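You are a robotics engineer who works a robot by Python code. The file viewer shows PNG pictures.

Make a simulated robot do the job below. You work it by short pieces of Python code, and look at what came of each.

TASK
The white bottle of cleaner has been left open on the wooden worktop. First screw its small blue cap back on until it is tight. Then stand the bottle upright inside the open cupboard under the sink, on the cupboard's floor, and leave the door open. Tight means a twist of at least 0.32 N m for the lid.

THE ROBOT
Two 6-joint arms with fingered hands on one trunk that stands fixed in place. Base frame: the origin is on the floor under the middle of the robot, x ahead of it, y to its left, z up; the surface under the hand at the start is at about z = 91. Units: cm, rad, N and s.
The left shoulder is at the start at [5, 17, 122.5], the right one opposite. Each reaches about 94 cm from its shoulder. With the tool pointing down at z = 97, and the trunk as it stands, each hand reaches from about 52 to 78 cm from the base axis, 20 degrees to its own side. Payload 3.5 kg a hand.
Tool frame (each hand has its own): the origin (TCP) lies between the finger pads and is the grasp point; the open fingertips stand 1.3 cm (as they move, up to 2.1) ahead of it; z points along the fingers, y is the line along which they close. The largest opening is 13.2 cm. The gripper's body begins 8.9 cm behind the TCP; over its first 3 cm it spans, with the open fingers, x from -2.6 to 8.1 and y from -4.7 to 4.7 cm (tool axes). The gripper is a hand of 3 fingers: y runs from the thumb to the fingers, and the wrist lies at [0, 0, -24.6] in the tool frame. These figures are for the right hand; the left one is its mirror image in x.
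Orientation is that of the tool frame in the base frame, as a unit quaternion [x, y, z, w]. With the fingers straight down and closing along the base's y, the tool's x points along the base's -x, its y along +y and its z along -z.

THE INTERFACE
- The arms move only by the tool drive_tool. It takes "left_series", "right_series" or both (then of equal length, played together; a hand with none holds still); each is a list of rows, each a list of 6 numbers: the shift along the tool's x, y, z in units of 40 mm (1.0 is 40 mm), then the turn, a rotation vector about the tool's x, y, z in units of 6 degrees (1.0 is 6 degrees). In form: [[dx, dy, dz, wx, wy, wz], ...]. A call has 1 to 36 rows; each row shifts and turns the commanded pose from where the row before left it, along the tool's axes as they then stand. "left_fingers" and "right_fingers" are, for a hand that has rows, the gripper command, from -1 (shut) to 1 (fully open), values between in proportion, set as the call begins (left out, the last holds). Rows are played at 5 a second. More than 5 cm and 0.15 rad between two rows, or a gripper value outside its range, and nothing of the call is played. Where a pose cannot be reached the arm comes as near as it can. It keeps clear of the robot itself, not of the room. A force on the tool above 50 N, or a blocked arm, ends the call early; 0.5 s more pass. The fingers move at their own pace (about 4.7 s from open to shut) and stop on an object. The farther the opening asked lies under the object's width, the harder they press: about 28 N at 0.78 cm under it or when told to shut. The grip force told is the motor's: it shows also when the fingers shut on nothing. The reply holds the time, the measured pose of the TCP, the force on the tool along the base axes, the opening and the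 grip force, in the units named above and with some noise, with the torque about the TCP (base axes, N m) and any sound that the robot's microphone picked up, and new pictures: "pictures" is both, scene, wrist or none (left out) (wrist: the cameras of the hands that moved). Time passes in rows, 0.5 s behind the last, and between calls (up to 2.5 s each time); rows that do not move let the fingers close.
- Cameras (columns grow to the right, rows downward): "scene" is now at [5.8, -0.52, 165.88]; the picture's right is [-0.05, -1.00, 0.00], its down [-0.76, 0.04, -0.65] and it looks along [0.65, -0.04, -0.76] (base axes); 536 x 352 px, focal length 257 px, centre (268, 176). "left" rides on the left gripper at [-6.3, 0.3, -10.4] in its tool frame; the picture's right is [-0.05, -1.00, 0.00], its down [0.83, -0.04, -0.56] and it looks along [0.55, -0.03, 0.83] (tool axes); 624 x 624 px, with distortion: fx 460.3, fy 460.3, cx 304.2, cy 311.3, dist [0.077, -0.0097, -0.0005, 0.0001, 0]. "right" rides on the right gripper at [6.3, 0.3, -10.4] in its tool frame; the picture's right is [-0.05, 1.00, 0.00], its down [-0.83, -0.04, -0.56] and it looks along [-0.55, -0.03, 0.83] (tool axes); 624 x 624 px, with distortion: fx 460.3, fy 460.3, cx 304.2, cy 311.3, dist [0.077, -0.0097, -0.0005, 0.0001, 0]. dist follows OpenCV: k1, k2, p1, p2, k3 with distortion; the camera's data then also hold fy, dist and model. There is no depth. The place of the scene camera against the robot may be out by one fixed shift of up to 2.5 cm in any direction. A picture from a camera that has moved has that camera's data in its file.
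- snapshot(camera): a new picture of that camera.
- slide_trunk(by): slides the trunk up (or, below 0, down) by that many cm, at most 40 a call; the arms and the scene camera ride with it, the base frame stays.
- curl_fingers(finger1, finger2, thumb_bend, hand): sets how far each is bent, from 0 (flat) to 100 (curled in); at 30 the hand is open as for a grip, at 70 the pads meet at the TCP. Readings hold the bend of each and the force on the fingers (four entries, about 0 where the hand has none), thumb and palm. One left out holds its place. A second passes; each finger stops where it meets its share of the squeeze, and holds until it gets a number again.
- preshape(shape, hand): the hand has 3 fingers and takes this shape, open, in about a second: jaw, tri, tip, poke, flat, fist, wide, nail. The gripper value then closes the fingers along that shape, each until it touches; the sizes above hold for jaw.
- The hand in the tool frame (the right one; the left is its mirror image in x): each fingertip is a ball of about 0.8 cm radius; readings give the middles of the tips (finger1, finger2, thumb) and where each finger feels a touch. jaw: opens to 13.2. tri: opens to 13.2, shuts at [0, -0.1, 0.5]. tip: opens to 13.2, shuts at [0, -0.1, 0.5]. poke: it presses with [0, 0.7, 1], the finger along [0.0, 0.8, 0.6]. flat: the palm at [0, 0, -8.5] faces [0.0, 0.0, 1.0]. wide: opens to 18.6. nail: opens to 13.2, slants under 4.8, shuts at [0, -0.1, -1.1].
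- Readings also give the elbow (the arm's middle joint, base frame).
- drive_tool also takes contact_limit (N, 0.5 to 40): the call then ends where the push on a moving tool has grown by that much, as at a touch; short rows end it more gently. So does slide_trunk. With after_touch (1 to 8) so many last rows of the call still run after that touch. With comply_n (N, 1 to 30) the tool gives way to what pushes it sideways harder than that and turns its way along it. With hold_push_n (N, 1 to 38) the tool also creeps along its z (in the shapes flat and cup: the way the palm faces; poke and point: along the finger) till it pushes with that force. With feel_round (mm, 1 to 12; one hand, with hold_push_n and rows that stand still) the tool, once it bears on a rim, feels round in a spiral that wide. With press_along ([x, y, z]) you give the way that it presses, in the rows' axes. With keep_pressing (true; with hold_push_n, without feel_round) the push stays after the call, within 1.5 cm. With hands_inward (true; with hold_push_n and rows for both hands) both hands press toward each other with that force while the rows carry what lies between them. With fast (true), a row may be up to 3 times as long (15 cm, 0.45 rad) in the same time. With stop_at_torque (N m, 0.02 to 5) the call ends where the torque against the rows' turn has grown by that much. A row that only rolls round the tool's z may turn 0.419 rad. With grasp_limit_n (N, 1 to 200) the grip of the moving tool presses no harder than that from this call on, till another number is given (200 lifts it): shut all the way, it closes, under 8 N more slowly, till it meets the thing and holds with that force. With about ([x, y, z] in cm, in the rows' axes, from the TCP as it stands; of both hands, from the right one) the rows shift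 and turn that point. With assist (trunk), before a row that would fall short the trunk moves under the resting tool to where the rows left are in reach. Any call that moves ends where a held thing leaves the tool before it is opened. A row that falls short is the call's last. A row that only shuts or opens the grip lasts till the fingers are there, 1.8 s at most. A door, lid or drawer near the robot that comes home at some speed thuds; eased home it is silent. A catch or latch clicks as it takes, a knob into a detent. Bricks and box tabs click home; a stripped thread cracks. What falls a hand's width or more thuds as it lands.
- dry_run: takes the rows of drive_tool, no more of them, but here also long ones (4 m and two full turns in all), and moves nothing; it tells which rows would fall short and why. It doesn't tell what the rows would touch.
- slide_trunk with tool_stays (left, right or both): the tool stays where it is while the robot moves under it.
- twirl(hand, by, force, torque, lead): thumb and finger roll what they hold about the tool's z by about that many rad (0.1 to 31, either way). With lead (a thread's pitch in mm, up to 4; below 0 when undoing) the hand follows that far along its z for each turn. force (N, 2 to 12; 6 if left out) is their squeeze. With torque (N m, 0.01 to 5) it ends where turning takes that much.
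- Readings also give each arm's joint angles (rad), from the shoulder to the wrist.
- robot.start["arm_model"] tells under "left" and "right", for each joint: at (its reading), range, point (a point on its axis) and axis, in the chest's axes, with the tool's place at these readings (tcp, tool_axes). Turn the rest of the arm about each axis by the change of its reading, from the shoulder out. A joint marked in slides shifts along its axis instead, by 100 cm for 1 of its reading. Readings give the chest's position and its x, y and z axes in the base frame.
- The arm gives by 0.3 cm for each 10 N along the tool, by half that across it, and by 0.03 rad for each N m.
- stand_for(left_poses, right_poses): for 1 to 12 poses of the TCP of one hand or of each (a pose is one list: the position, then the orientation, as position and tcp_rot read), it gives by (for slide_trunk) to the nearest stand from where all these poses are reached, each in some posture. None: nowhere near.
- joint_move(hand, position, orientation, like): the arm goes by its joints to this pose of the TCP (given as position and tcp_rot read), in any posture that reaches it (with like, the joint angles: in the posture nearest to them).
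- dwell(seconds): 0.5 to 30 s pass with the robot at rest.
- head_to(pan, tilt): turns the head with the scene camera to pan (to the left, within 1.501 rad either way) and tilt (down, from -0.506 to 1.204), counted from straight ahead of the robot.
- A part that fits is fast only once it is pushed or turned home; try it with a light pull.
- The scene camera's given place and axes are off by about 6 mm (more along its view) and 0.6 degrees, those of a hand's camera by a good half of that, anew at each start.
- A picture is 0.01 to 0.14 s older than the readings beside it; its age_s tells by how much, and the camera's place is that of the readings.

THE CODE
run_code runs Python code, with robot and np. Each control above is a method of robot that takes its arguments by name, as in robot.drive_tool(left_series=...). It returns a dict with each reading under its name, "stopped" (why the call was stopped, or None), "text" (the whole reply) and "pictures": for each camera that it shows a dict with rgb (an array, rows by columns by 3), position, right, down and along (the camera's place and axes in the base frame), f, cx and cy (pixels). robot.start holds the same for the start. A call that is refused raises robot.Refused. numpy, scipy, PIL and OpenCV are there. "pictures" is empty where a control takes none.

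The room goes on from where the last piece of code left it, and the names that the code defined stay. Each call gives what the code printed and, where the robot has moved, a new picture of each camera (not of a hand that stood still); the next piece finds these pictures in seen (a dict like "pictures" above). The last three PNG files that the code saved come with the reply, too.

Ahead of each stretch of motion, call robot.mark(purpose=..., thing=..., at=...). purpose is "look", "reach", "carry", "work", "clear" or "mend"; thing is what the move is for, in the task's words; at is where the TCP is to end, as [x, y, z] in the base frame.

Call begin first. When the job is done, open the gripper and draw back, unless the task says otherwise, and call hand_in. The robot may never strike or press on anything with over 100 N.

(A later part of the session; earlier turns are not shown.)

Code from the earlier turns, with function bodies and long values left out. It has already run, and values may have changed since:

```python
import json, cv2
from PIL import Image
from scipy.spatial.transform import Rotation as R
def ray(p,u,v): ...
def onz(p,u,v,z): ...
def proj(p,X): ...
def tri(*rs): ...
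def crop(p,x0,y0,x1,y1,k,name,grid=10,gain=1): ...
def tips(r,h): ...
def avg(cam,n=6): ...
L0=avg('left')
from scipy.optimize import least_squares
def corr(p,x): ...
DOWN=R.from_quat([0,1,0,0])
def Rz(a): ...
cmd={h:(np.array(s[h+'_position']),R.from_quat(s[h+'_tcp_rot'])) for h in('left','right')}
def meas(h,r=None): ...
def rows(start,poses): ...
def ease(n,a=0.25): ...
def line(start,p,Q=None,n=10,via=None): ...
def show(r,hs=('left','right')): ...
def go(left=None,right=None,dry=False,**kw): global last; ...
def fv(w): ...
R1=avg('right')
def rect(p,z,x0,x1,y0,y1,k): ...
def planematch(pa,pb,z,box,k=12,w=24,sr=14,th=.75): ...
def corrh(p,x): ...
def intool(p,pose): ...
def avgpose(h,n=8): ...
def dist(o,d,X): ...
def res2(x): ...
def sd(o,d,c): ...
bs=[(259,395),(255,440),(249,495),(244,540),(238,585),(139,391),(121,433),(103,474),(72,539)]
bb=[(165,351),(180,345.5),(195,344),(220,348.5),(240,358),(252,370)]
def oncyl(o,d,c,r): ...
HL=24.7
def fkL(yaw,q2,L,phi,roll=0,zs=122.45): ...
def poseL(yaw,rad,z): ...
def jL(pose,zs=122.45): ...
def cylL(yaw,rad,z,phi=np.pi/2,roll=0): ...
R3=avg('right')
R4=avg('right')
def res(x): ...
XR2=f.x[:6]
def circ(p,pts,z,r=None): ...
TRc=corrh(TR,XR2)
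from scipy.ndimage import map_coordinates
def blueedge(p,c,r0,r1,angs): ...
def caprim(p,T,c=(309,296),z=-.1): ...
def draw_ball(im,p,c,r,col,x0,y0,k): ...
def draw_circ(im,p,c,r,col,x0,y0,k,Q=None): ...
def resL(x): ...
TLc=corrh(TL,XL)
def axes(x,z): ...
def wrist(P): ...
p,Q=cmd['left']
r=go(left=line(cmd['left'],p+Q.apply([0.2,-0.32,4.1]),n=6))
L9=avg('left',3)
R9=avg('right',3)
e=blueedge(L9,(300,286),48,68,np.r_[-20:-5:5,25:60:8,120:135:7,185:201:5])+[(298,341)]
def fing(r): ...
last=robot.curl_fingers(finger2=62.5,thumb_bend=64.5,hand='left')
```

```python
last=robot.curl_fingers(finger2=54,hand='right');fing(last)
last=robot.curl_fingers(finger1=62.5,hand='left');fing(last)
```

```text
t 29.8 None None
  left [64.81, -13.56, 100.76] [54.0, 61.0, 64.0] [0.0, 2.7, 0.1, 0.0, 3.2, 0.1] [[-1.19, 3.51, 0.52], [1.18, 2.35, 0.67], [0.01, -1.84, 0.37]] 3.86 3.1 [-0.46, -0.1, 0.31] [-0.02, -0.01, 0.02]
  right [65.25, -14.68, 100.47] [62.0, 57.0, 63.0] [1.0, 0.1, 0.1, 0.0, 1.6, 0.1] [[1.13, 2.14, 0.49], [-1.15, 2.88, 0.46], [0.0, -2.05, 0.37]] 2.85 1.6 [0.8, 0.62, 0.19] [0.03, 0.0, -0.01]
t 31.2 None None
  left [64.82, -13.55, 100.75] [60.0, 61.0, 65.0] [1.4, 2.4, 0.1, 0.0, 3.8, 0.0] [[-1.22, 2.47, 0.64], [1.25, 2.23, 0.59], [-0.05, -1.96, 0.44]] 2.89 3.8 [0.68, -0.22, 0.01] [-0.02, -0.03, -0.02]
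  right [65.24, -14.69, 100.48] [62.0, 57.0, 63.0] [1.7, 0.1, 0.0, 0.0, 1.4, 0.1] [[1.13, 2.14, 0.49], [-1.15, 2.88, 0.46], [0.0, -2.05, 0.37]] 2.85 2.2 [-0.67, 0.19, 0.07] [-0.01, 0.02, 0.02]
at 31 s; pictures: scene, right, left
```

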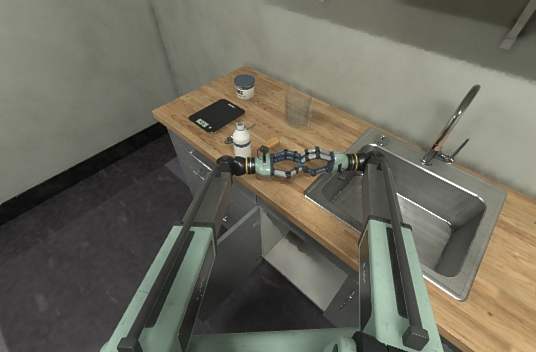

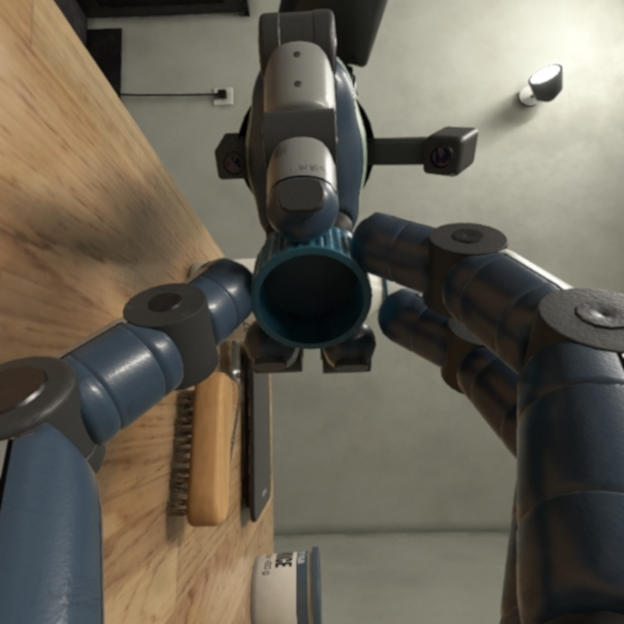

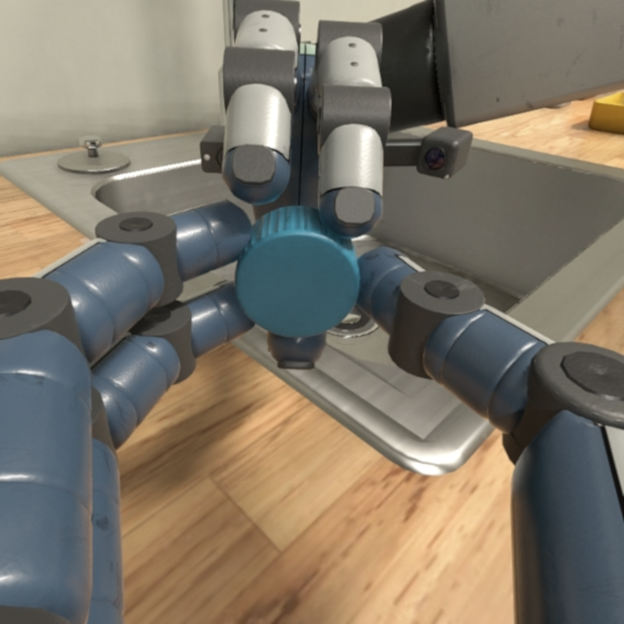

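```python
r=go(right=[cmd['right']]*2,right_fingers=fv(5.6));fing(r)
L10=avg('left',3)
def captop(p,c=(297,284),zs=(-.25,)):
    e=blueedge(p,c,48,68,np.r_[35:66:7,120:135:7,178:190:5])
    return [circ(TLc,e,z,1.57) for z in zs]
print(captop(L10))
```

```text
t 32.6 stopped None {"right joints allow a turn about the tool's z of": [4.887, -1.047], 'trunk travel left (down, up)': [-71.0, 0.0], 'chest position': [0.04, 0.03, 122.42]}
right {'position': [65.24, -14.7, 100.48], 'tcp_rot': [-0.001, 0.708, 0.706, 0.001], 'force': [0.0, -0.8, 0.2], 'mean force': [-0.2, 0.17, 0.11], 'torque': [0.01, 0.02, 0.01], 'grip_width': 5.6, 'grip_force': 0.0, 'shape': 'jaw', 'bend': [53.0, 53.0, 53.0], 'finger forces': [0.0, 0.0, 0.0, 0.0, 0.0, 0.0], 'fingertips': [[1.18, 3.59, 0.46], [-1.21, 3.62, 0.53], [0.01, -3.76, 0.39]], 'joint angles': [0.354, 1.241, 0.0, 0.258, 1.449, -1.906, -1.925], 'elbow': [56.45, -36.12, 103.86]}
t 32.6 None None
  left [64.82, -13.54, 100.75] [61.0, 62.0, 64.0] [2.0, 1.9, 0.0, 0.0, 4.0, 0.0] [[-1.22, 2.33, 0.58], [1.18, 2.2, 0.46], [-0.05, -1.96, 0.44]] 2.84 4.5 [-0.21, -0.11, -0.14] [0.01, 0.01, -0.01]
  right [65.24, -14.7, 100.48] [53.0, 53.0, 53.0] [0.0, 0.0, 0.0, 0.0, 0.0, 0.0] [[1.18, 3.59, 0.46], [-1.21, 3.62, 0.53], [0.01, -3.76, 0.39]] 5.6 0.0 [-0.2, 0.17, 0.11] [0.01, 0.02, 0.01]
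[(array([-0.11,  0.26,  1.5 ]), np.float64(0.008204284864764605))]
at 33 s; pictures: scene, right, left
```

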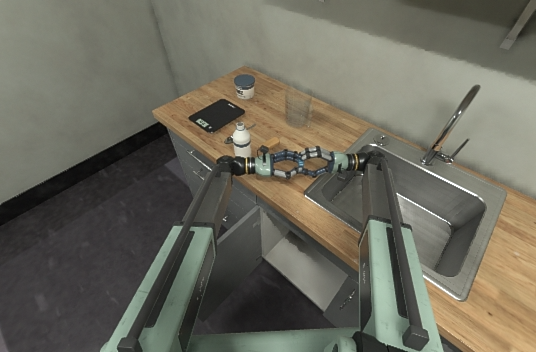

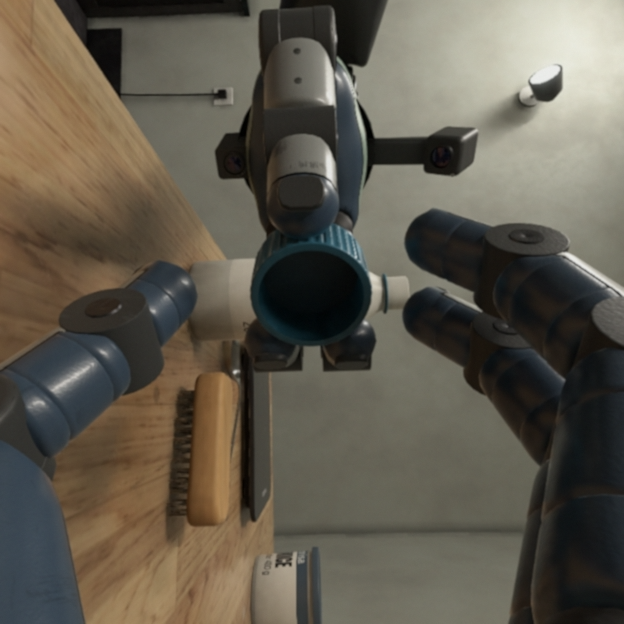

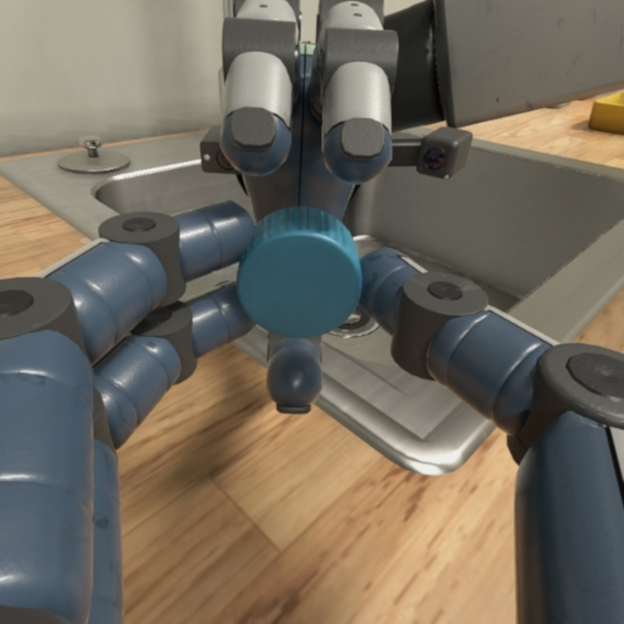

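```python
R10=avg('right',3);r10=last
def fitcirc3(T,pts,c0,r):
    rays=[ray(T,*uv) for uv in pts]
    def res(x):
        nrm=np.array([x[3],x[4],1.]);nrm/=np.linalg.norm(nrm)
        return [np.linalg.norm(o+d*((x[:3]-o)@nrm)/(d@nrm)-x[:3])-r for o,d in rays]
    g=least_squares(res,np.r_[c0,0,0]);return g.x[:3],np.degrees(g.x[3:]),np.std(g.fun)
crop(L10,225,195,375,345,6,'a.png',gain=1.2);im=np.array(Image.open('a.png'))
draw_circ(im,TLc,[-.11,.26,-.2],1.57,(255,255,0),225,195,6);draw_circ(im,TLc,[-.11,.26,1.3],1.57,(255,0,255),225,195,6);Image.fromarray(im).save('a.png')
crop(R10,180,215,420,360,5,'b.png',gain=1.7)
mo=[(175,529),(217.2,531),(196,542.3),(194,517.3),(180,521),(210,521.5),(181,538),(211,539)]
for z in(107.5,108,108.5):print(z,circ(corrh(R4,XR2),mo,z))
print(tri(ray(corrh(R4,XR2),196,529.8),ray(corrh(R10,XR2),409,292)))
b=corrh(R1,XR2)
g3=least_squares(lambda x:[sd(*ray(b,*uv),x[:2])-x[2] for uv in bs]+[np.linalg.norm(onz(b,*uv,91.3)[:2]-x[:2])-x[2]+.05 for uv in bb],[78.7,6.2,3.3]);print('bottle',g3.x)
pl,Ql=meas('left');pr,Qr=meas('right')
for nm,uv in dict(cam2outer=(218,155),camouter=(476,150)).items():
    o,d=ray(TRc,*uv);o=Ql.inv().apply(pr+Qr.apply(o)-pl);d=Ql.inv().apply(Qr.apply(d));print(nm,o-d*o[1]/d[1])
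print('estop',tri(ray(L0,396,238),ray(R3,578,45)))
for uv in[(510,240),(480,200),(360,200),(312,250)]:print(onz(L0,*uv,27))
```

```text
107.5 (array([78.51,  7.02,  1.4 ]), np.float64(0.017595757433462915))
108 (array([78.19,  6.24,  1.36]), np.float64(0.017106498620447646))
108.5 (array([77.87,  5.46,  1.32]), np.float64(0.016617239807434007))
(array([ 78.16,   6.12, 108.05]), [0.02, 0.02])
bottle [78.23  6.23  3.21]
cam2outer [  4.41   0.   -11.57]
camouter [ -7.53   0.   -10.03]
estop (array([21.15,  4.71, 27.01]), [0.31, 0.31])
[ 22.16 -21.91  27.  ]
[ 31.49 -12.35  27.  ]
[30.33 14.41 27.  ]
[17.36 24.47 27.  ]
at 33 s; pictures: a.png, b.png
```

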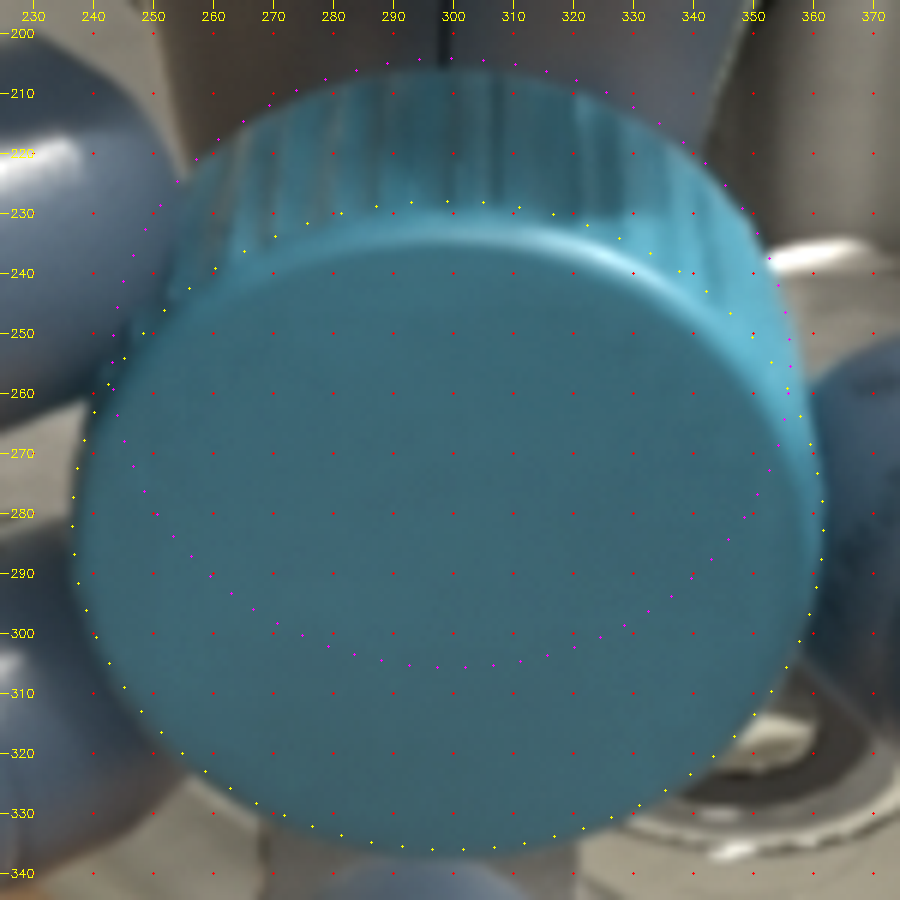

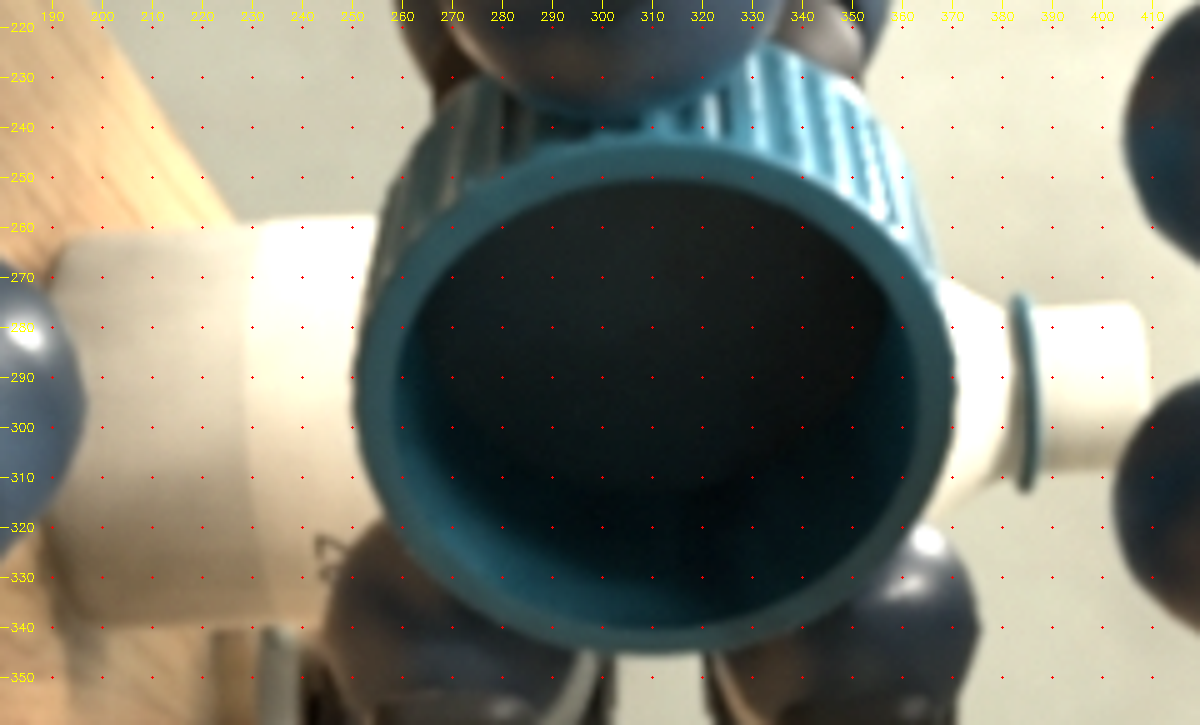

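```python
B0=np.array([78.2,6.2])
def hand_spheres(h,w):
    sg=1 if h=='right' else -1;y=w/2+.8;S=[]
    for x,sy in((1.2,1),(-1.2,1),(0,-1)):
        ch=np.array([[x,sy*y,.5],[x,sy*(y+1.7),-1.5],[x,sy*(y*.6+4),-4.5],[x,sy*3.3,-9]])
        for a,b in zip(ch[:-1],ch[1:]):S+=[(*(a+(b-a)*u),.85 if a[2]>0 and u==0 else 1.2) for u in(0,.5)]
    S+=[(0,yy,z,2.7) for yy in(-2,2) for z in(-11,-13)]+[(0,0,z,3.6) for z in(-15,-18,-21)]+[(0,0,-24.7,5.2),(sg*6.3,.3,-10.8,2),(-sg*3.4,0,-11.8,1.6)]
    return np.array(S)
SH={'left':np.array([5,17.05]),'right':np.array([5,-16.95])}
def body(h,pose,w,zs=122.45):
    S=hand_spheres(h,w);p,Q=pose;X=np.c_[p+Q.apply(S[:,:3]),S[:,3]]
    W=p-Q.apply([0,0,HL]);s0=np.r_[SH[h],zs];L=np.linalg.norm(W-s0)
    return np.vstack([X,[(*(s0+(W-s0)*l/L),7.5 if l<32 else 5.5) for l in np.arange(0,L,3)]])
def gap(A,B):return (np.linalg.norm(A[:,None,:3]-B[None,:,:3],axis=2)-A[:,None,3]-B[None,:,3]).min()
def bottle(c,z0=91):return np.array([(c[0],c[1],z0+z,r) for z,r in[(1,3.25),(3,3.25),(5,3.25),(7,3.25),(9,3.25),(11.5,3.25),(14.5,1.7),(16,1.7)]])
def QRside(g):return axes([0,0,1],[np.cos(g),np.sin(g),0])
def sm(u,a,b):
    v=np.clip((u-a)/(b-a),0,1);return v*v*(3-2*v)
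G1=np.radians(30);SP=np.array([67.6,-3.6]);ZG=99.5
QL55=Rz(np.radians(55))*DOWN
capL=np.array([-.07,.26,0])
hov=np.r_[SP,115]-QL55.apply(capL)
pre=np.r_[B0-7.5*np.array([np.cos(G1),np.sin(G1)]),ZG]
n=28;U=ease(n,.2);pl0,Ql0=cmd['left'];pr0,Qr0=cmd['right']
PL=[];PR=[]
for i,u in enumerate(U):
    tt=(i+1)/n;v=sm(tt,-.08,.72);v=(v-sm(0,-.08,.72))/(1-sm(0,-.08,.72))
    PL.append(((1-v)**2*pl0+2*v*(1-v)*np.array([64.5,-4,102])+v*v*hov,R.from_rotvec([np.pi/2*u,0,0])*Ql0*Rz(-np.radians(145)*u)))
    w=sm(tt,.1,1);w2=sm(tt,.3,1)
    PR.append(((1-w2)**2*pr0+2*w2*(1-w2)*np.array([65,-3,100])+w2*w2*pre,QRside(np.pi/2+(G1-np.pi/2)*w)*Rz(-np.pi/2*(1-w))))
print((PL[-1][1].inv()*QL55).magnitude(),(PR[0][1].inv()*Qr0).magnitude())
for a,b in zip(PL,PR):
    A=body('left',a,2.8);Bq=body('right',b,10.5 if b is not PR[0] else 5.6)
    print(a[0],b[0],'hands %.1f Lbot %.1f Rbot %.1f low %.1f'%(gap(A,Bq),gap(A,bottle(B0)),gap(Bq,bottle(B0)),(Bq[:,2]-Bq[:,3]).min()))
print(np.linalg.norm(np.array(rows(cmd['left'],PL))[:,3:],axis=1).max()*6/57.3)
go(left=PL,right=PR,dry=True)
```

```text
2.7194799110210374e-16 3.3306690738754696e-16
[ 64.98 -12.87 100.62] [ 65.5 -14.5 100.5] hands 0.7 Lbot 5.9 Rbot 19.2 low 93.1
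[ 64.96 -12.18 100.77] [ 65.5 -14.5 100.5] hands 3.2 Lbot 6.3 Rbot 19.5 low 91.5
[ 64.94 -11.4  101.01] [ 65.5 -14.5 100.5] hands 3.3 Lbot 6.3 Rbot 19.5 low 91.6
[ 64.94 -10.54 101.33] [ 65.5 -14.5 100.5] hands 3.6 Lbot 5.9 Rbot 19.5 low 91.6
[ 64.97  -9.66 101.76] [ 65.5 -14.5 100.5] hands 4.0 Lbot 5.7 Rbot 19.4 low 91.6
[ 65.03  -8.78 102.31] [ 65.5 -14.5 100.5] hands 4.4 Lbot 5.7 Rbot 19.3 low 91.6
[ 65.12  -7.93 102.99] [ 65.5 -14.5 100.5] hands 4.6 Lbot 5.9 Rbot 19.2 low 91.6
[ 65.25  -7.14 103.79] [ 65.5 -14.5 100.5] hands 4.9 Lbot 6.4 Rbot 19.2 low 91.7
[ 65.41  -6.42 104.71] [ 65.5  -14.44 100.5 ] hands 5.2 Lbot 6.5 Rbot 19.1 low 91.8
[ 65.62  -5.79 105.74] [ 65.48 -14.07 100.48] hands 5.4 Lbot 6.3 Rbot 18.7 low 91.9
[ 65.85  -5.25 106.86] [ 65.47 -13.41 100.45] hands 5.4 Lbot 6.3 Rbot 18.2 low 92.1
[ 66.11  -4.81 108.04] [ 65.47 -12.5  100.41] hands 5.5 Lbot 6.5 Rbot 17.5 low 92.3
[ 66.38  -4.47 109.26] [ 65.5  -11.41 100.36] hands 5.7 Lbot 6.9 Rbot 16.6 low 92.6
[ 66.66  -4.22 110.46] [ 65.58 -10.18 100.3 ] hands 6.1 Lbot 7.3 Rbot 15.7 low 93.0
[ 66.94  -4.04 111.62] [ 65.74  -8.85 100.24] hands 6.6 Lbot 7.9 Rbot 14.7 low 93.4
[ 67.2   -3.92 112.68] [ 65.97  -7.48 100.17] hands 7.1 Lbot 8.8 Rbot 13.7 low 93.8
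[ 67.42  -3.86 113.59] [ 66.29  -6.11 100.09] hands 7.8 Lbot 9.7 Rbot 12.6 low 94.3
[ 67.6   -3.82 114.31] [ 66.71  -4.77 100.02] hands 8.5 Lbot 10.4 Rbot 11.5 low 94.8
[ 67.72  -3.81 114.79] [67.21 -3.5  99.94] hands 9.2 Lbot 11.0 Rbot 10.4 low 94.4
[ 67.77  -3.81 115.  ] [67.78 -2.32 99.86] hands 9.5 Lbot 11.5 Rbot 9.4 low 94.7
[ 67.77  -3.81 115.  ] [68.41 -1.24 99.79] hands 8.5 Lbot 11.9 Rbot 8.5 low 94.6
[ 67.77  -3.81 115.  ] [69.07 -0.29 99.72] hands 7.7 Lbot 12.3 Rbot 7.7 low 94.5
[ 67.77  -3.81 115.  ] [69.72  0.53 99.66] hands 7.1 Lbot 12.6 Rbot 7.0 low 94.5
[ 67.77  -3.81 115.  ] [70.34  1.2  99.61] hands 6.7 Lbot 12.8 Rbot 6.4 low 94.4
[ 67.77  -3.81 115.  ] [70.89  1.74 99.56] hands 6.5 Lbot 13.0 Rbot 5.9 low 94.4
[ 67.77  -3.81 115.  ] [71.32  2.13 99.53] hands 6.4 Lbot 13.1 Rbot 5.5 low 94.0
[ 67.77  -3.81 115.  ] [71.6   2.37 99.51] hands 6.3 Lbot 13.2 Rbot 5.3 low 94.1
[ 67.77  -3.81 115.  ] [71.7   2.45 99.5 ] hands 6.3 Lbot 13.3 Rbot 5.2 low 94.1
0.13277387511353683
every row is in reach
left fingertips at the last pose, as now bent (base frame): [[66.5, -1.5, 114.5], [65.2, -3.6, 114.6], [69.3, -4.9, 114.7]]
right fingertips at the last pose, as now bent (base frame): [[73.7, -0.6, 100.6], [73.7, -0.6, 98.2], [70.0, 5.7, 99.4]]
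at 33 s; pictures: scene
```

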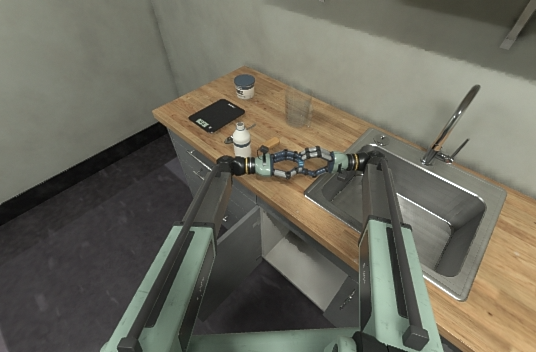

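```python
PR=[(p+[0,0,1.8*sm((i+1)/n,0.03,.22)*(1-sm((i+1)/n,.45,.95))],Q) for i,(p,Q) in enumerate(PR)]
robot.mark(purpose='reach',thing='white bottle of cleaner',at=[79.9,7.2,99.5])
r=go(left=PL,right=PR,right_fingers=fv(10))
```

```text
t 38.8 stopped None {"left joints allow a turn about the tool's z of": [5.76, 0.0], "right joints allow a turn about the tool's z of": [3.84, -1.92], 'trunk travel left (down, up)': [-71.0, 0.0], 'chest position': [0.03, 0.05, 122.42]}
left {'position': [67.6, -3.77, 115.33], 'tcp_rot': [-0.46, 0.888, 0.0, 0.001], 'force': [0.2, -0.7, -0.7], 'torque': [0.01, 0.02, -0.04], 'grip_width': 2.84, 'grip_force': 4.0, 'shape': 'fingers', 'bend': [61.0, 62.0, 64.0], 'finger forces': [2.0, 1.8, 0.1, 0.0, 3.9, 0.0], 'fingertips': [[-1.22, 2.33, 0.58], [1.18, 2.2, 0.46], [-0.05, -1.96, 0.44]], 'touch': [[-0.81, 1.75, 0.62], [0.63, 1.74, 0.48], [-0.09, -1.19, 0.41]], 'joint angles': [-0.321, 1.829, 0.0, 0.264, -0.002, -1.827, 2.847], 'elbow': [58.63, -0.72, 137.61]}
right {'position': [71.48, 2.18, 99.21], 'tcp_rot': [0.684, 0.181, 0.684, -0.18], 'force': [-0.4, -0.7, -0.1], 'torque': [-0.01, 0.0, 0.02], 'grip_width': 9.87, 'grip_force': 0.1, 'shape': 'jaw', 'bend': [40.0, 40.0, 40.0], 'finger forces': [0.1, 0.0, 0.1, 0.0, 0.1, 0.1], 'fingertips': [[1.12, 5.84, 0.52], [-1.17, 5.8, 0.49], [0.06, -5.93, 0.43]], 'joint angles': [-0.154, 1.101, 0.0, 0.091, 2.44, -0.585, -0.958], 'elbow': [41.63, -11.06, 104.01]}
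at 39 s; pictures: scene, right, left
```

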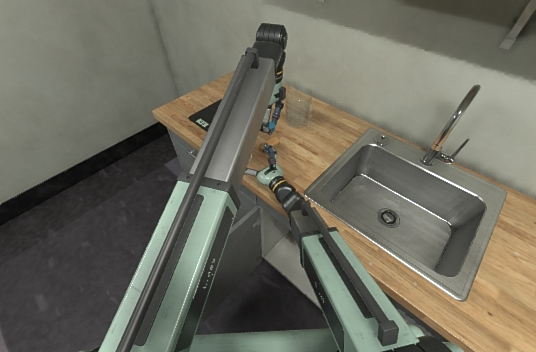

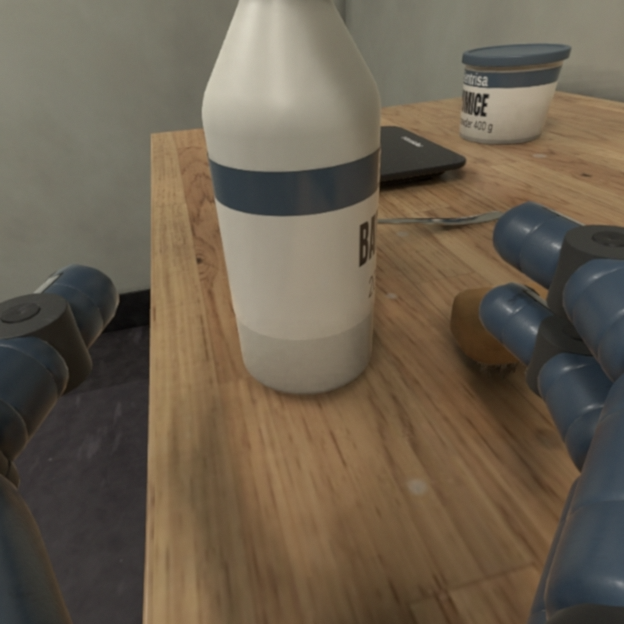

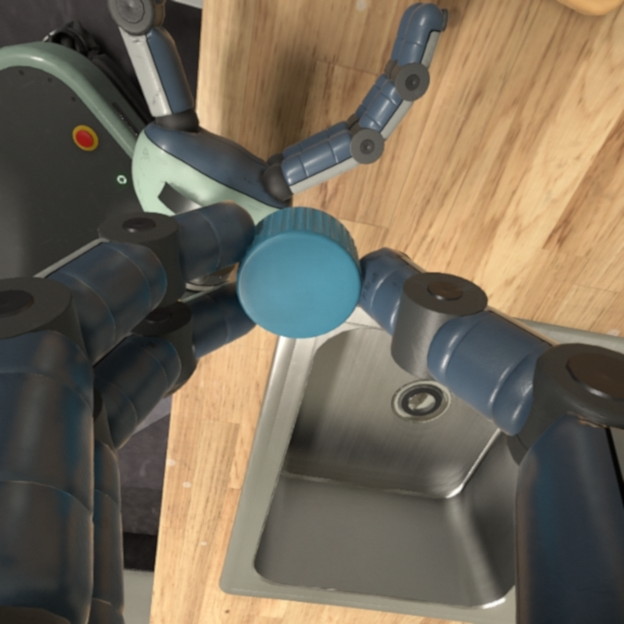

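```python
R11=avg('right',3);r11=last
from scipy.ndimage import gaussian_filter1d
def hedge(p,u,v,w=8):
    row=p['rgb'][v-1:v+2,u-w:u+w+1].astype(float).mean(0);g=np.linalg.norm(gaussian_filter1d(row,1,axis=0,order=1),axis=1);k=int(np.argmax(g[1:-1]))+1
    return (u-w+k+.5*(g[k-1]-g[k+1])/(g[k-1]-2*g[k]+g[k+1]),v)
E=[hedge(R11,*a) for a in[(207,150),(212,180),(221,230),(227,270),(237,330),(380,145),(379,172),(377,240),(375,290),(373,325)]];print(np.array(E).T)
def cylfit(T,E,c0,r=None):
    rs=[ray(T,*uv) for uv in E]
    g=least_squares(lambda x:[sd(o[1:],d[1:],x[:2])-(r or x[2]) for o,d in rs],np.r_[c0,3.2]);return g.x[:2],g.fun
print(cylfit(TRc,E,[0,7.5],3.21))
pr,Qr=meas('right');print(Qr.inv().apply(np.r_[B0,99.5]-pr))
b=corrh(R11,XR2)
for uv in[(202,112),(381,100),(238,3)]:
    o,d=ray(b,*uv);t=(B0-o[:2])@d[:2]/(d[:2]@d[:2]);X=o+t*d;print(X[2],np.linalg.norm(X[:2]-B0))
```

```text
[[207.08 212.6  219.48 226.42 237.34 379.86 379.83 369.82 368.77 373.05]
 [150.   180.   230.   270.   330.   145.   172.   240.   290.   325.  ]]
(array([-0.27,  7.85]), array([-0.01, -0.03,  0.03,  0.02, -0.03,  0.07,  0.12, -0.17, -0.14,  0.11]))
[ 0.29 -0.18  7.83]
102.56752060257973 3.2553299998470124
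102.59791336502936 3.102733253070741
105.54217231359964 1.5750126670097924
at 39 s; pictures: none, as the robot has not moved
```

```python
p,Q=cmd['right']
r=go(right=line(cmd['right'],p+Q.apply([0.8,-0.17,8.15]),n=7),right_fingers=fv(8))
if not r['stopped'] and max(r['right_finger forces'])<0.6:
    r=go(right=[cmd['right']],right_fingers=-1,grasp_limit_n=24)
fing(r)
```

```text
t 40.7 stopped None {"right joints allow a turn about the tool's z of": [3.84, -2.094], 'trunk travel left (down, up)': [-71.0, 0.0], 'chest position': [0.04, 0.06, 122.42]}
right {'position': [78.52, 6.33, 100.17], 'tcp_rot': [0.683, 0.182, 0.683, -0.182], 'force': [0.0, -0.2, -0.2], 'torque': [-0.01, -0.01, -0.01], 'grip_width': 7.95, 'grip_force': 0.0, 'shape': 'jaw', 'bend': [46.0, 46.0, 46.0], 'finger forces': [0.1, 0.0, 0.1, 0.1, 0.0, 0.0], 'fingertips': [[1.14, 4.75, 0.49], [-1.21, 4.77, 0.46], [-0.01, -4.94, 0.4]], 'joint angles': [-0.211, 1.175, 0.0, 0.157, 2.45, -0.496, -0.942], 'elbow': [47.99, -7.71, 104.28]}
t 42.4 stopped None {"right joints allow a turn about the tool's z of": [3.84, -2.094], 'trunk travel left (down, up)': [-71.0, 0.0], 'chest position': [0.04, 0.07, 122.42]}
right {'position': [78.53, 6.37, 100.2], 'tcp_rot': [0.683, 0.183, 0.683, -0.181], 'force': [-0.8, 0.2, 0.0], 'mean force': [0.25, 0.09, 0.14], 'torque': [-0.02, -0.01, -0.01], 'grip_width': 5.43, 'grip_force': 24.0, 'shape': 'jaw', 'bend': [54.0, 54.0, 53.0], 'finger forces': [11.7, 11.7, 0.0, 0.0, 21.7, 0.0], 'fingertips': [[1.21, 3.45, 0.47], [-1.17, 3.5, 0.5], [-0.01, -3.6, 0.21]], 'touch': [[1.18, 3.07, 0.42], [-1.19, 3.02, 0.42], [-0.06, -3.19, -0.18]], 'joint angles': [-0.211, 1.176, 0.0, 0.157, 2.45, -0.496, -0.942], 'elbow': [47.6, -7.81, 103.97]}
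t 42.4 None None
  left [67.62, -3.75, 115.33] [61.0, 62.0, 64.0] [1.9, 1.9, 0.0, 0.1, 3.9, 0.1] [[-1.22, 2.33, 0.58], [1.18, 2.2, 0.46], [-0.05, -1.96, 0.44]] 2.84 3.7 [-0.05, 0.07, -0.04] [0.0, 0.02, 0.02]
  right [78.53, 6.37, 100.2] [54.0, 54.0, 53.0] [11.7, 11.7, 0.0, 0.0, 21.7, 0.0] [[1.21, 3.45, 0.47], [-1.17, 3.5, 0.5], [-0.01, -3.6, 0.21]] 5.43 24.0 [0.25, 0.09, 0.14] [-0.02, -0.01, -0.01]
at 42 s; pictures: scene, right
```

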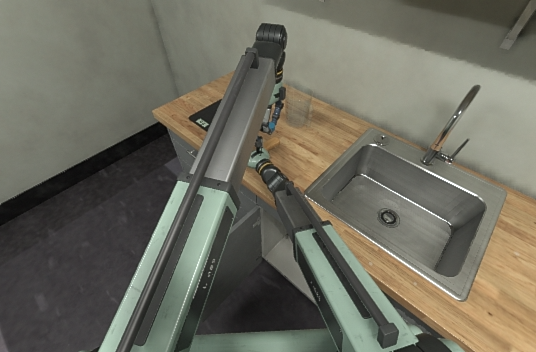

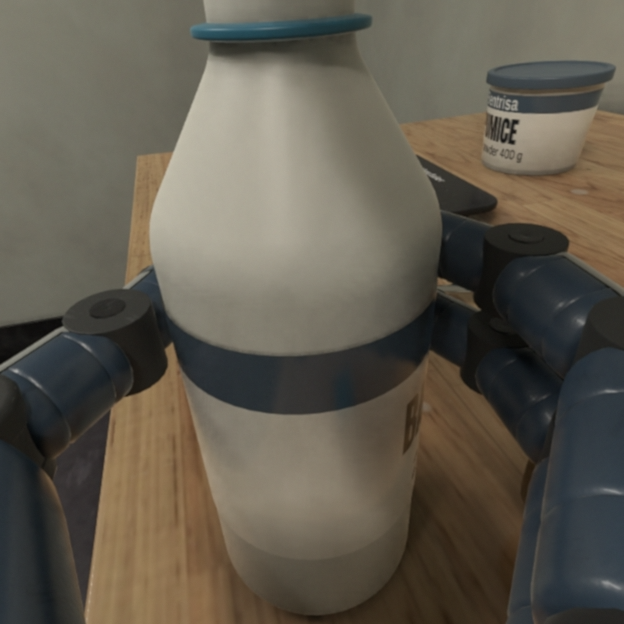

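```python
R12=avg('right',3);r12=last;cmd12=cmd['right']
G2=np.radians(24);Q2=QRside(G2);botT=np.array([0,-.03,-.3])
p0,Q0=cmd['right'];tgt=np.r_[67.55,-3.5,p0[2]]-Q2.apply(botT)
n=14;w=(Q0.inv()*Q2).as_rotvec();P=[]
for i in range(n):
    tt=(i+1)/n;u=sm(tt,.12,.9)
    P.append((p0+(tgt-p0)*u+[0,0,1.4*sm(tt,0,.28)-1.1*sm(tt,.72,1)],Q0*R.from_rotvec(w*u)))
robot.mark(purpose='carry',thing='white bottle of cleaner',at=[float(v) for v in tgt])
r=go(right=P)
if not r['stopped']:
    r=go(right=line(cmd['right'],tgt-[0,0,.1],n=2)+[(tgt-[0,0,.1],Q2)]*2)
```

```text
t 45.6 stopped None {"right joints allow a turn about the tool's z of": [4.014, -1.92], 'trunk travel left (down, up)': [-71.0, 0.0], 'chest position': [0.04, 0.05, 122.42]}
right {'position': [67.7, -3.61, 100.54], 'tcp_rot': [0.693, 0.146, 0.69, -0.147], 'force': [0.4, 0.6, -2.8], 'torque': [0.01, -0.07, 0.01], 'grip_width': 5.42, 'grip_force': 24.3, 'shape': 'jaw', 'bend': [54.0, 54.0, 53.0], 'finger forces': [11.7, 11.9, 0.0, 0.0, 21.7, 0.0], 'fingertips': [[1.21, 3.45, 0.47], [-1.17, 3.5, 0.5], [-0.07, -3.48, 0.38]], 'touch': [[1.15, 2.99, 0.37], [-1.27, 3.05, 0.38], [-0.01, -3.08, -0.13]], 'joint angles': [-0.087, 1.075, 0.0, 0.038, 2.513, -0.586, -1.026], 'elbow': [36.28, -14.37, 105.5]}
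t 46.4 stopped None {"right joints allow a turn about the tool's z of": [4.014, -1.92], 'trunk travel left (down, up)': [-71.0, 0.0], 'chest position': [0.02, 0.05, 122.43]}
right {'position': [67.65, -3.49, 100.0], 'tcp_rot': [0.693, 0.147, 0.691, -0.147], 'force': [0.8, -0.5, 1.2], 'mean force': [-0.07, -0.24, -0.19], 'torque': [-0.03, 0.0, 0.01], 'grip_width': 5.42, 'grip_force': 24.1, 'shape': 'jaw', 'bend': [54.0, 54.0, 53.0], 'finger forces': [11.6, 11.9, 0.1, 0.0, 21.7, 0.0], 'fingertips': [[1.21, 3.45, 0.47], [-1.17, 3.5, 0.5], [-0.07, -3.48, 0.38]], 'touch': [[1.24, 2.96, 0.33], [-1.18, 2.99, 0.37], [-0.01, -3.06, -0.15]], 'joint angles': [-0.087, 1.066, 0.0, 0.04, 2.52, -0.595, -1.035], 'elbow': [36.39, -14.07, 104.9]}
at 46 s; pictures: scene, right
```

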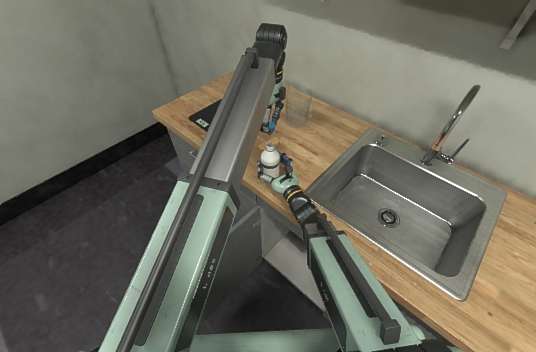

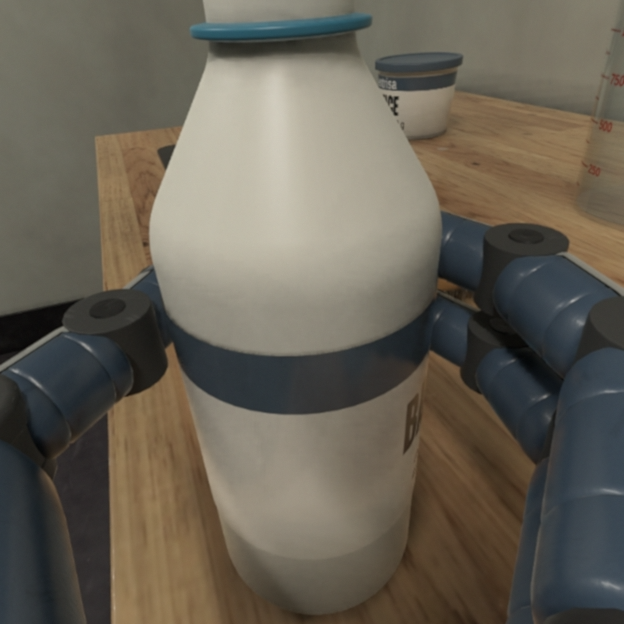

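```python
L13=avg('left',4);R13=avg('right',3);r13=last
Image.fromarray(L13['rgb']).save('a.png')
crop(L13,235,120,375,260,7,'b.png')
pl,Ql=meas('left');pr,Qr=meas('right')
m=pr+Qr.apply(botT);m[2]=108;print(Ql.inv().apply(m-pl),proj(TLc,Ql.inv().apply(m-pl)))
```

```text
[0.01 0.32 7.34] [[299.48 189.  ]]
at 46 s; pictures: a.png, b.png
```

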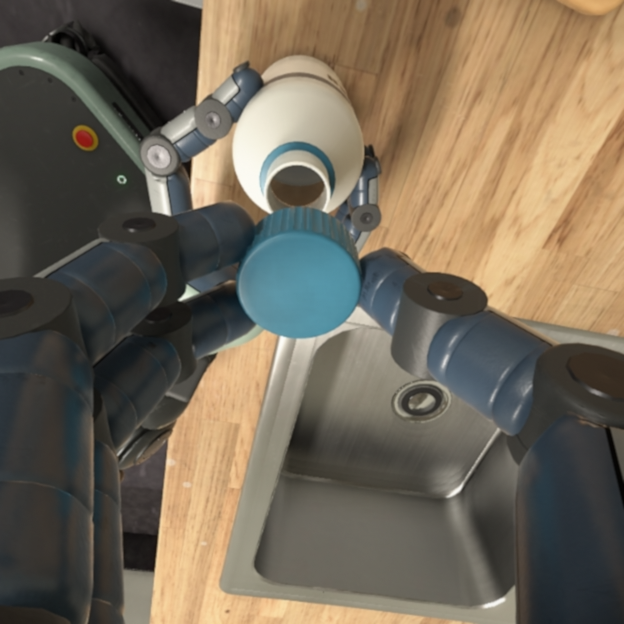

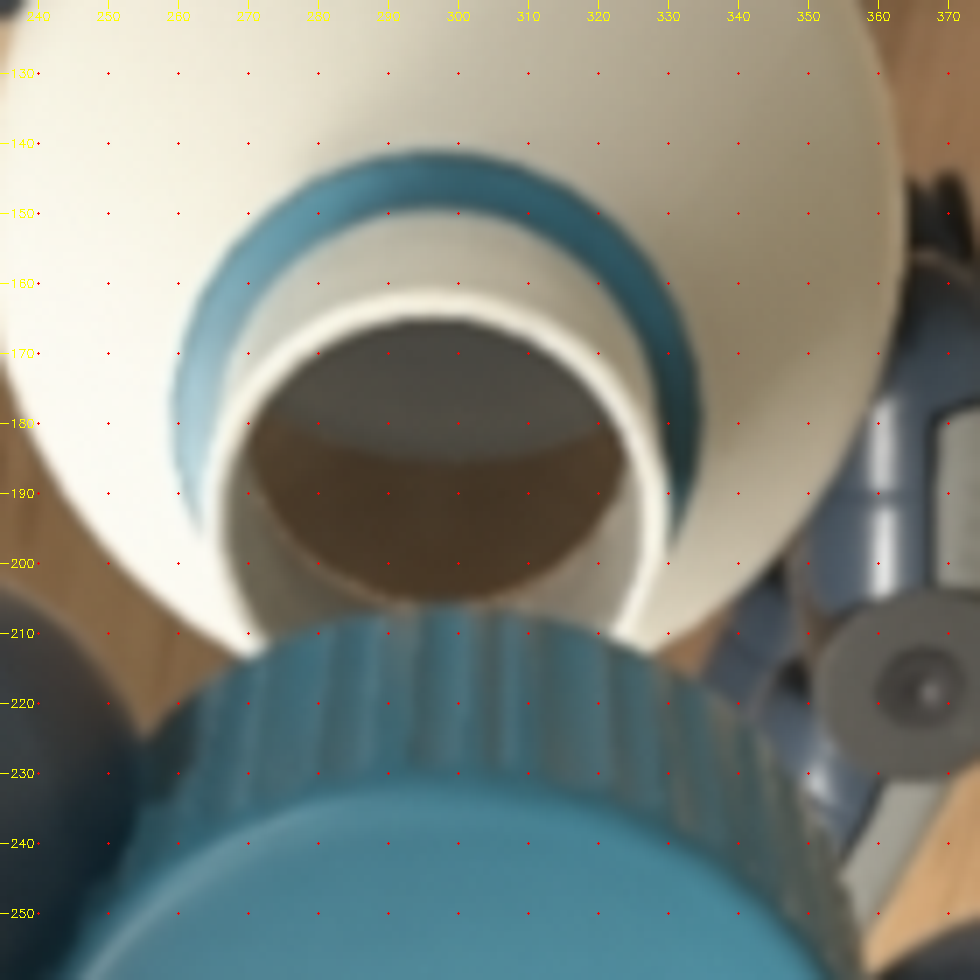

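```python
def radedge(p,c,r0,r1,angs,sign=1):
    g=cv2.GaussianBlur(p['rgb'].astype(float).mean(2),(0,0),.6);out=[]
    for a in np.radians(angs):
        t=np.arange(r0,r1,.1);v=map_coordinates(g,[c[1]+t*np.sin(a),c[0]+t*np.cos(a)],order=3)
        k=np.argmax(sign*np.gradient(v));out.append((c[0]+t[k]*np.cos(a),c[1]+t[k]*np.sin(a)))
    return out
e=radedge(L13,(296.5,194),26,34,np.arange(155,386,10))
for z in(7.1,7.34,7.6):print(z,circ(TLc,e,z),circ(TLc,[(263,194),(330,194),(296,161),(272.5,171),(320,170.5)],z))
rimb=[(298,206),(280,208.8),(320,209.8),(265,216),(335,217.5),(345,227)]
for z in(1.2,1.35,1.5):print('cap rim',z,circ(TLc,rimb,z,1.585))
print(captop(L13,zs=(-.35,-.2,-.05)))
# ring in the right camera
print(cylfit(TRc,[(191,31),(372,20)],[0,-.3],1.585),cylfit(TRc,[(203.5,10),(353.5,5)],[0,-.3],1.36))
E=[hedge(R13,*a,w=5) for a in[(151,245),(196,430),(215,500),(441,250),(417,470),(412,510)]];print(E,cylfit(TRc,E,[0,-.3],3.21))
```

```text
7.1 (array([0.18, 0.43, 1.15]), np.float64(0.006070636645897394)) (array([0.18, 0.42, 1.29]), np.float64(0.0035865531168480158))
7.34 (array([0.26, 0.43, 1.17]), np.float64(0.006154934383109244)) (array([0.27, 0.42, 1.31]), np.float64(0.0036363565114136014))
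7.6 (array([0.36, 0.43, 1.18]), np.float64(0.006246256931755488)) (array([0.36, 0.42, 1.33]), np.float64(0.0036903101888594195))
cap rim 1.2 (array([-0.08,  0.27,  1.5 ]), np.float64(0.0019105418274866315))
cap rim 1.35 (array([-0.03,  0.27,  1.5 ]), np.float64(0.0020990741776264793))
cap rim 1.5 (array([0.03, 0.27, 1.5 ]), np.float64(0.004113209880446408))
[(array([-0.17,  0.28,  1.5 ]), np.float64(0.006740518089213738)), (array([-0.05,  0.29,  1.5 ]), np.float64(0.008452704519207455)), (array([0.07, 0.3 , 1.5 ]), np.float64(0.01714372977051125))]
(array([ 0.  , -0.61]), array([-0., -0.])) (array([-0.05, -0.09]), array([-0., -0.]))
[(np.float64(149.11177356844175), 245), (np.float64(195.3845315259064), 430), (np.float64(213.54007249267642), 500), (np.float64(439.63789400552247), 250), (np.float64(415.9630904682706), 470), (np.float64(409.9968324215002), 510)] (array([ 0.03, -0.59]), array([-0.02,  0.02,  0.  , -0.03,  0.04, -0.  ]))
at 46 s; pictures: none, as the robot has not moved
```

```python
botT=np.array([0,.02,-.59]);capL=np.array([-.05,.27,0])
pl,Ql=meas('left');AX=(pl+Ql.apply([.25,.43,7.3]))[:2];print('axis',AX)
p,Q=cmd['left']
robot.mark(purpose='carry',thing='small blue cap',at=[67.3,-3.9,108.4])
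r=go(left=line(cmd['left'],p+Q.apply([.30,.16,5.1]),n=6)+[(p+Q.apply([.30,.16,5.1]),Q)])
pl,Ql=meas('left');print('cap axis',pl+Ql.apply(capL+[0,0,1.35]),AX)
```

```text
axis [67.14 -3.71]
t 48.1 stopped None {"left joints allow a turn about the tool's z of": [5.76, 0.0], 'trunk travel left (down, up)': [-71.0, 0.0], 'chest position': [0.0, 0.05, 122.42]}
left {'position': [67.55, -3.9, 110.24], 'tcp_rot': [-0.459, 0.888, -0.001, 0.002], 'force': [0.2, -1.3, 0.7], 'torque': [0.0, -0.01, -0.02], 'grip_width': 2.84, 'grip_force': 3.8, 'shape': 'fingers', 'bend': [61.0, 62.0, 64.0], 'finger forces': [1.9, 1.9, 0.1, 0.1, 3.9, 0.0], 'fingertips': [[-1.22, 2.33, 0.58], [1.18, 2.2, 0.46], [-0.05, -1.96, 0.44]], 'touch': [[-0.83, 1.64, 0.56], [0.7, 1.72, 0.55], [-0.04, -1.21, 0.43]], 'joint angles': [-0.323, 1.756, 0.0, 0.25, -0.002, -1.754, 2.847], 'elbow': [57.86, -0.81, 132.94]}
cap axis [ 67.36  -3.7  108.89] [67.14 -3.71]
at 48 s; pictures: scene, right, left
```

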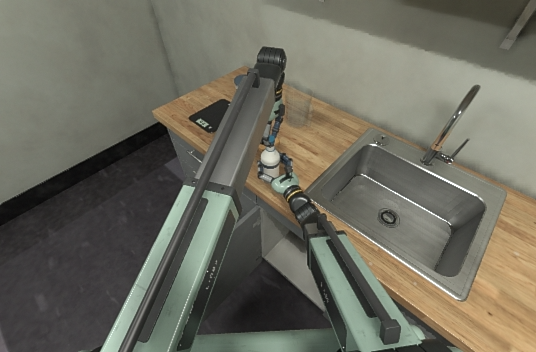

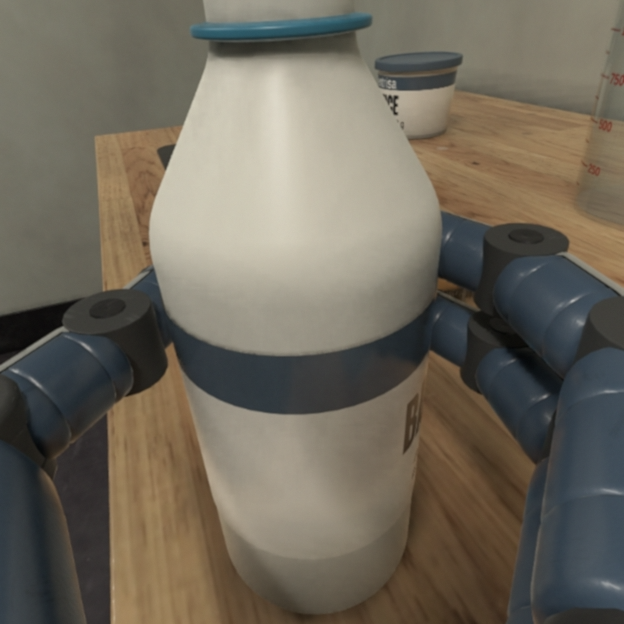

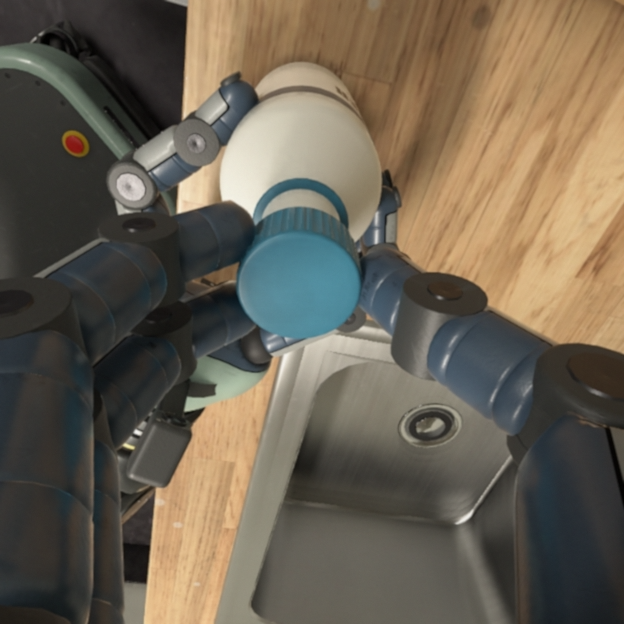

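```python
L14=avg('left',4);r14=last
crop(L14,240,165,360,250,9,'a.png')
e13=radedge(L13,(297,179),34,42,np.arange(185,356,10));e14=radedge(L14,(300.5,222),41,52,np.arange(195,346,10))
for z in(9.2,9.4):print(circ(TLc,e13,z),circ(TLc,e14,z-5.09))
for z in(9.2,9.4):print(circ(TLc,e13,z,1.58),circ(TLc,e14,z-5.09,1.58))
```

```text
(array([0.31, 0.43, 1.6 ]), np.float64(0.0035306710646214384)) (array([0.12, 0.27, 1.58]), np.float64(0.002993575354560856))
(array([0.38, 0.43, 1.62]), np.float64(0.0035671008786978017)) (array([0.2 , 0.26, 1.61]), np.float64(0.0030354628294128405))
(array([0.29, 0.44, 1.5 ]), np.float64(0.008066568761564996)) (array([0.11, 0.27, 1.5 ]), np.float64(0.0031710370227519174))
(array([0.33, 0.44, 1.5 ]), np.float64(0.01391993919813022)) (array([0.17, 0.26, 1.5 ]), np.float64(0.0077897268280202655))
at 48 s; pictures: a.png
```

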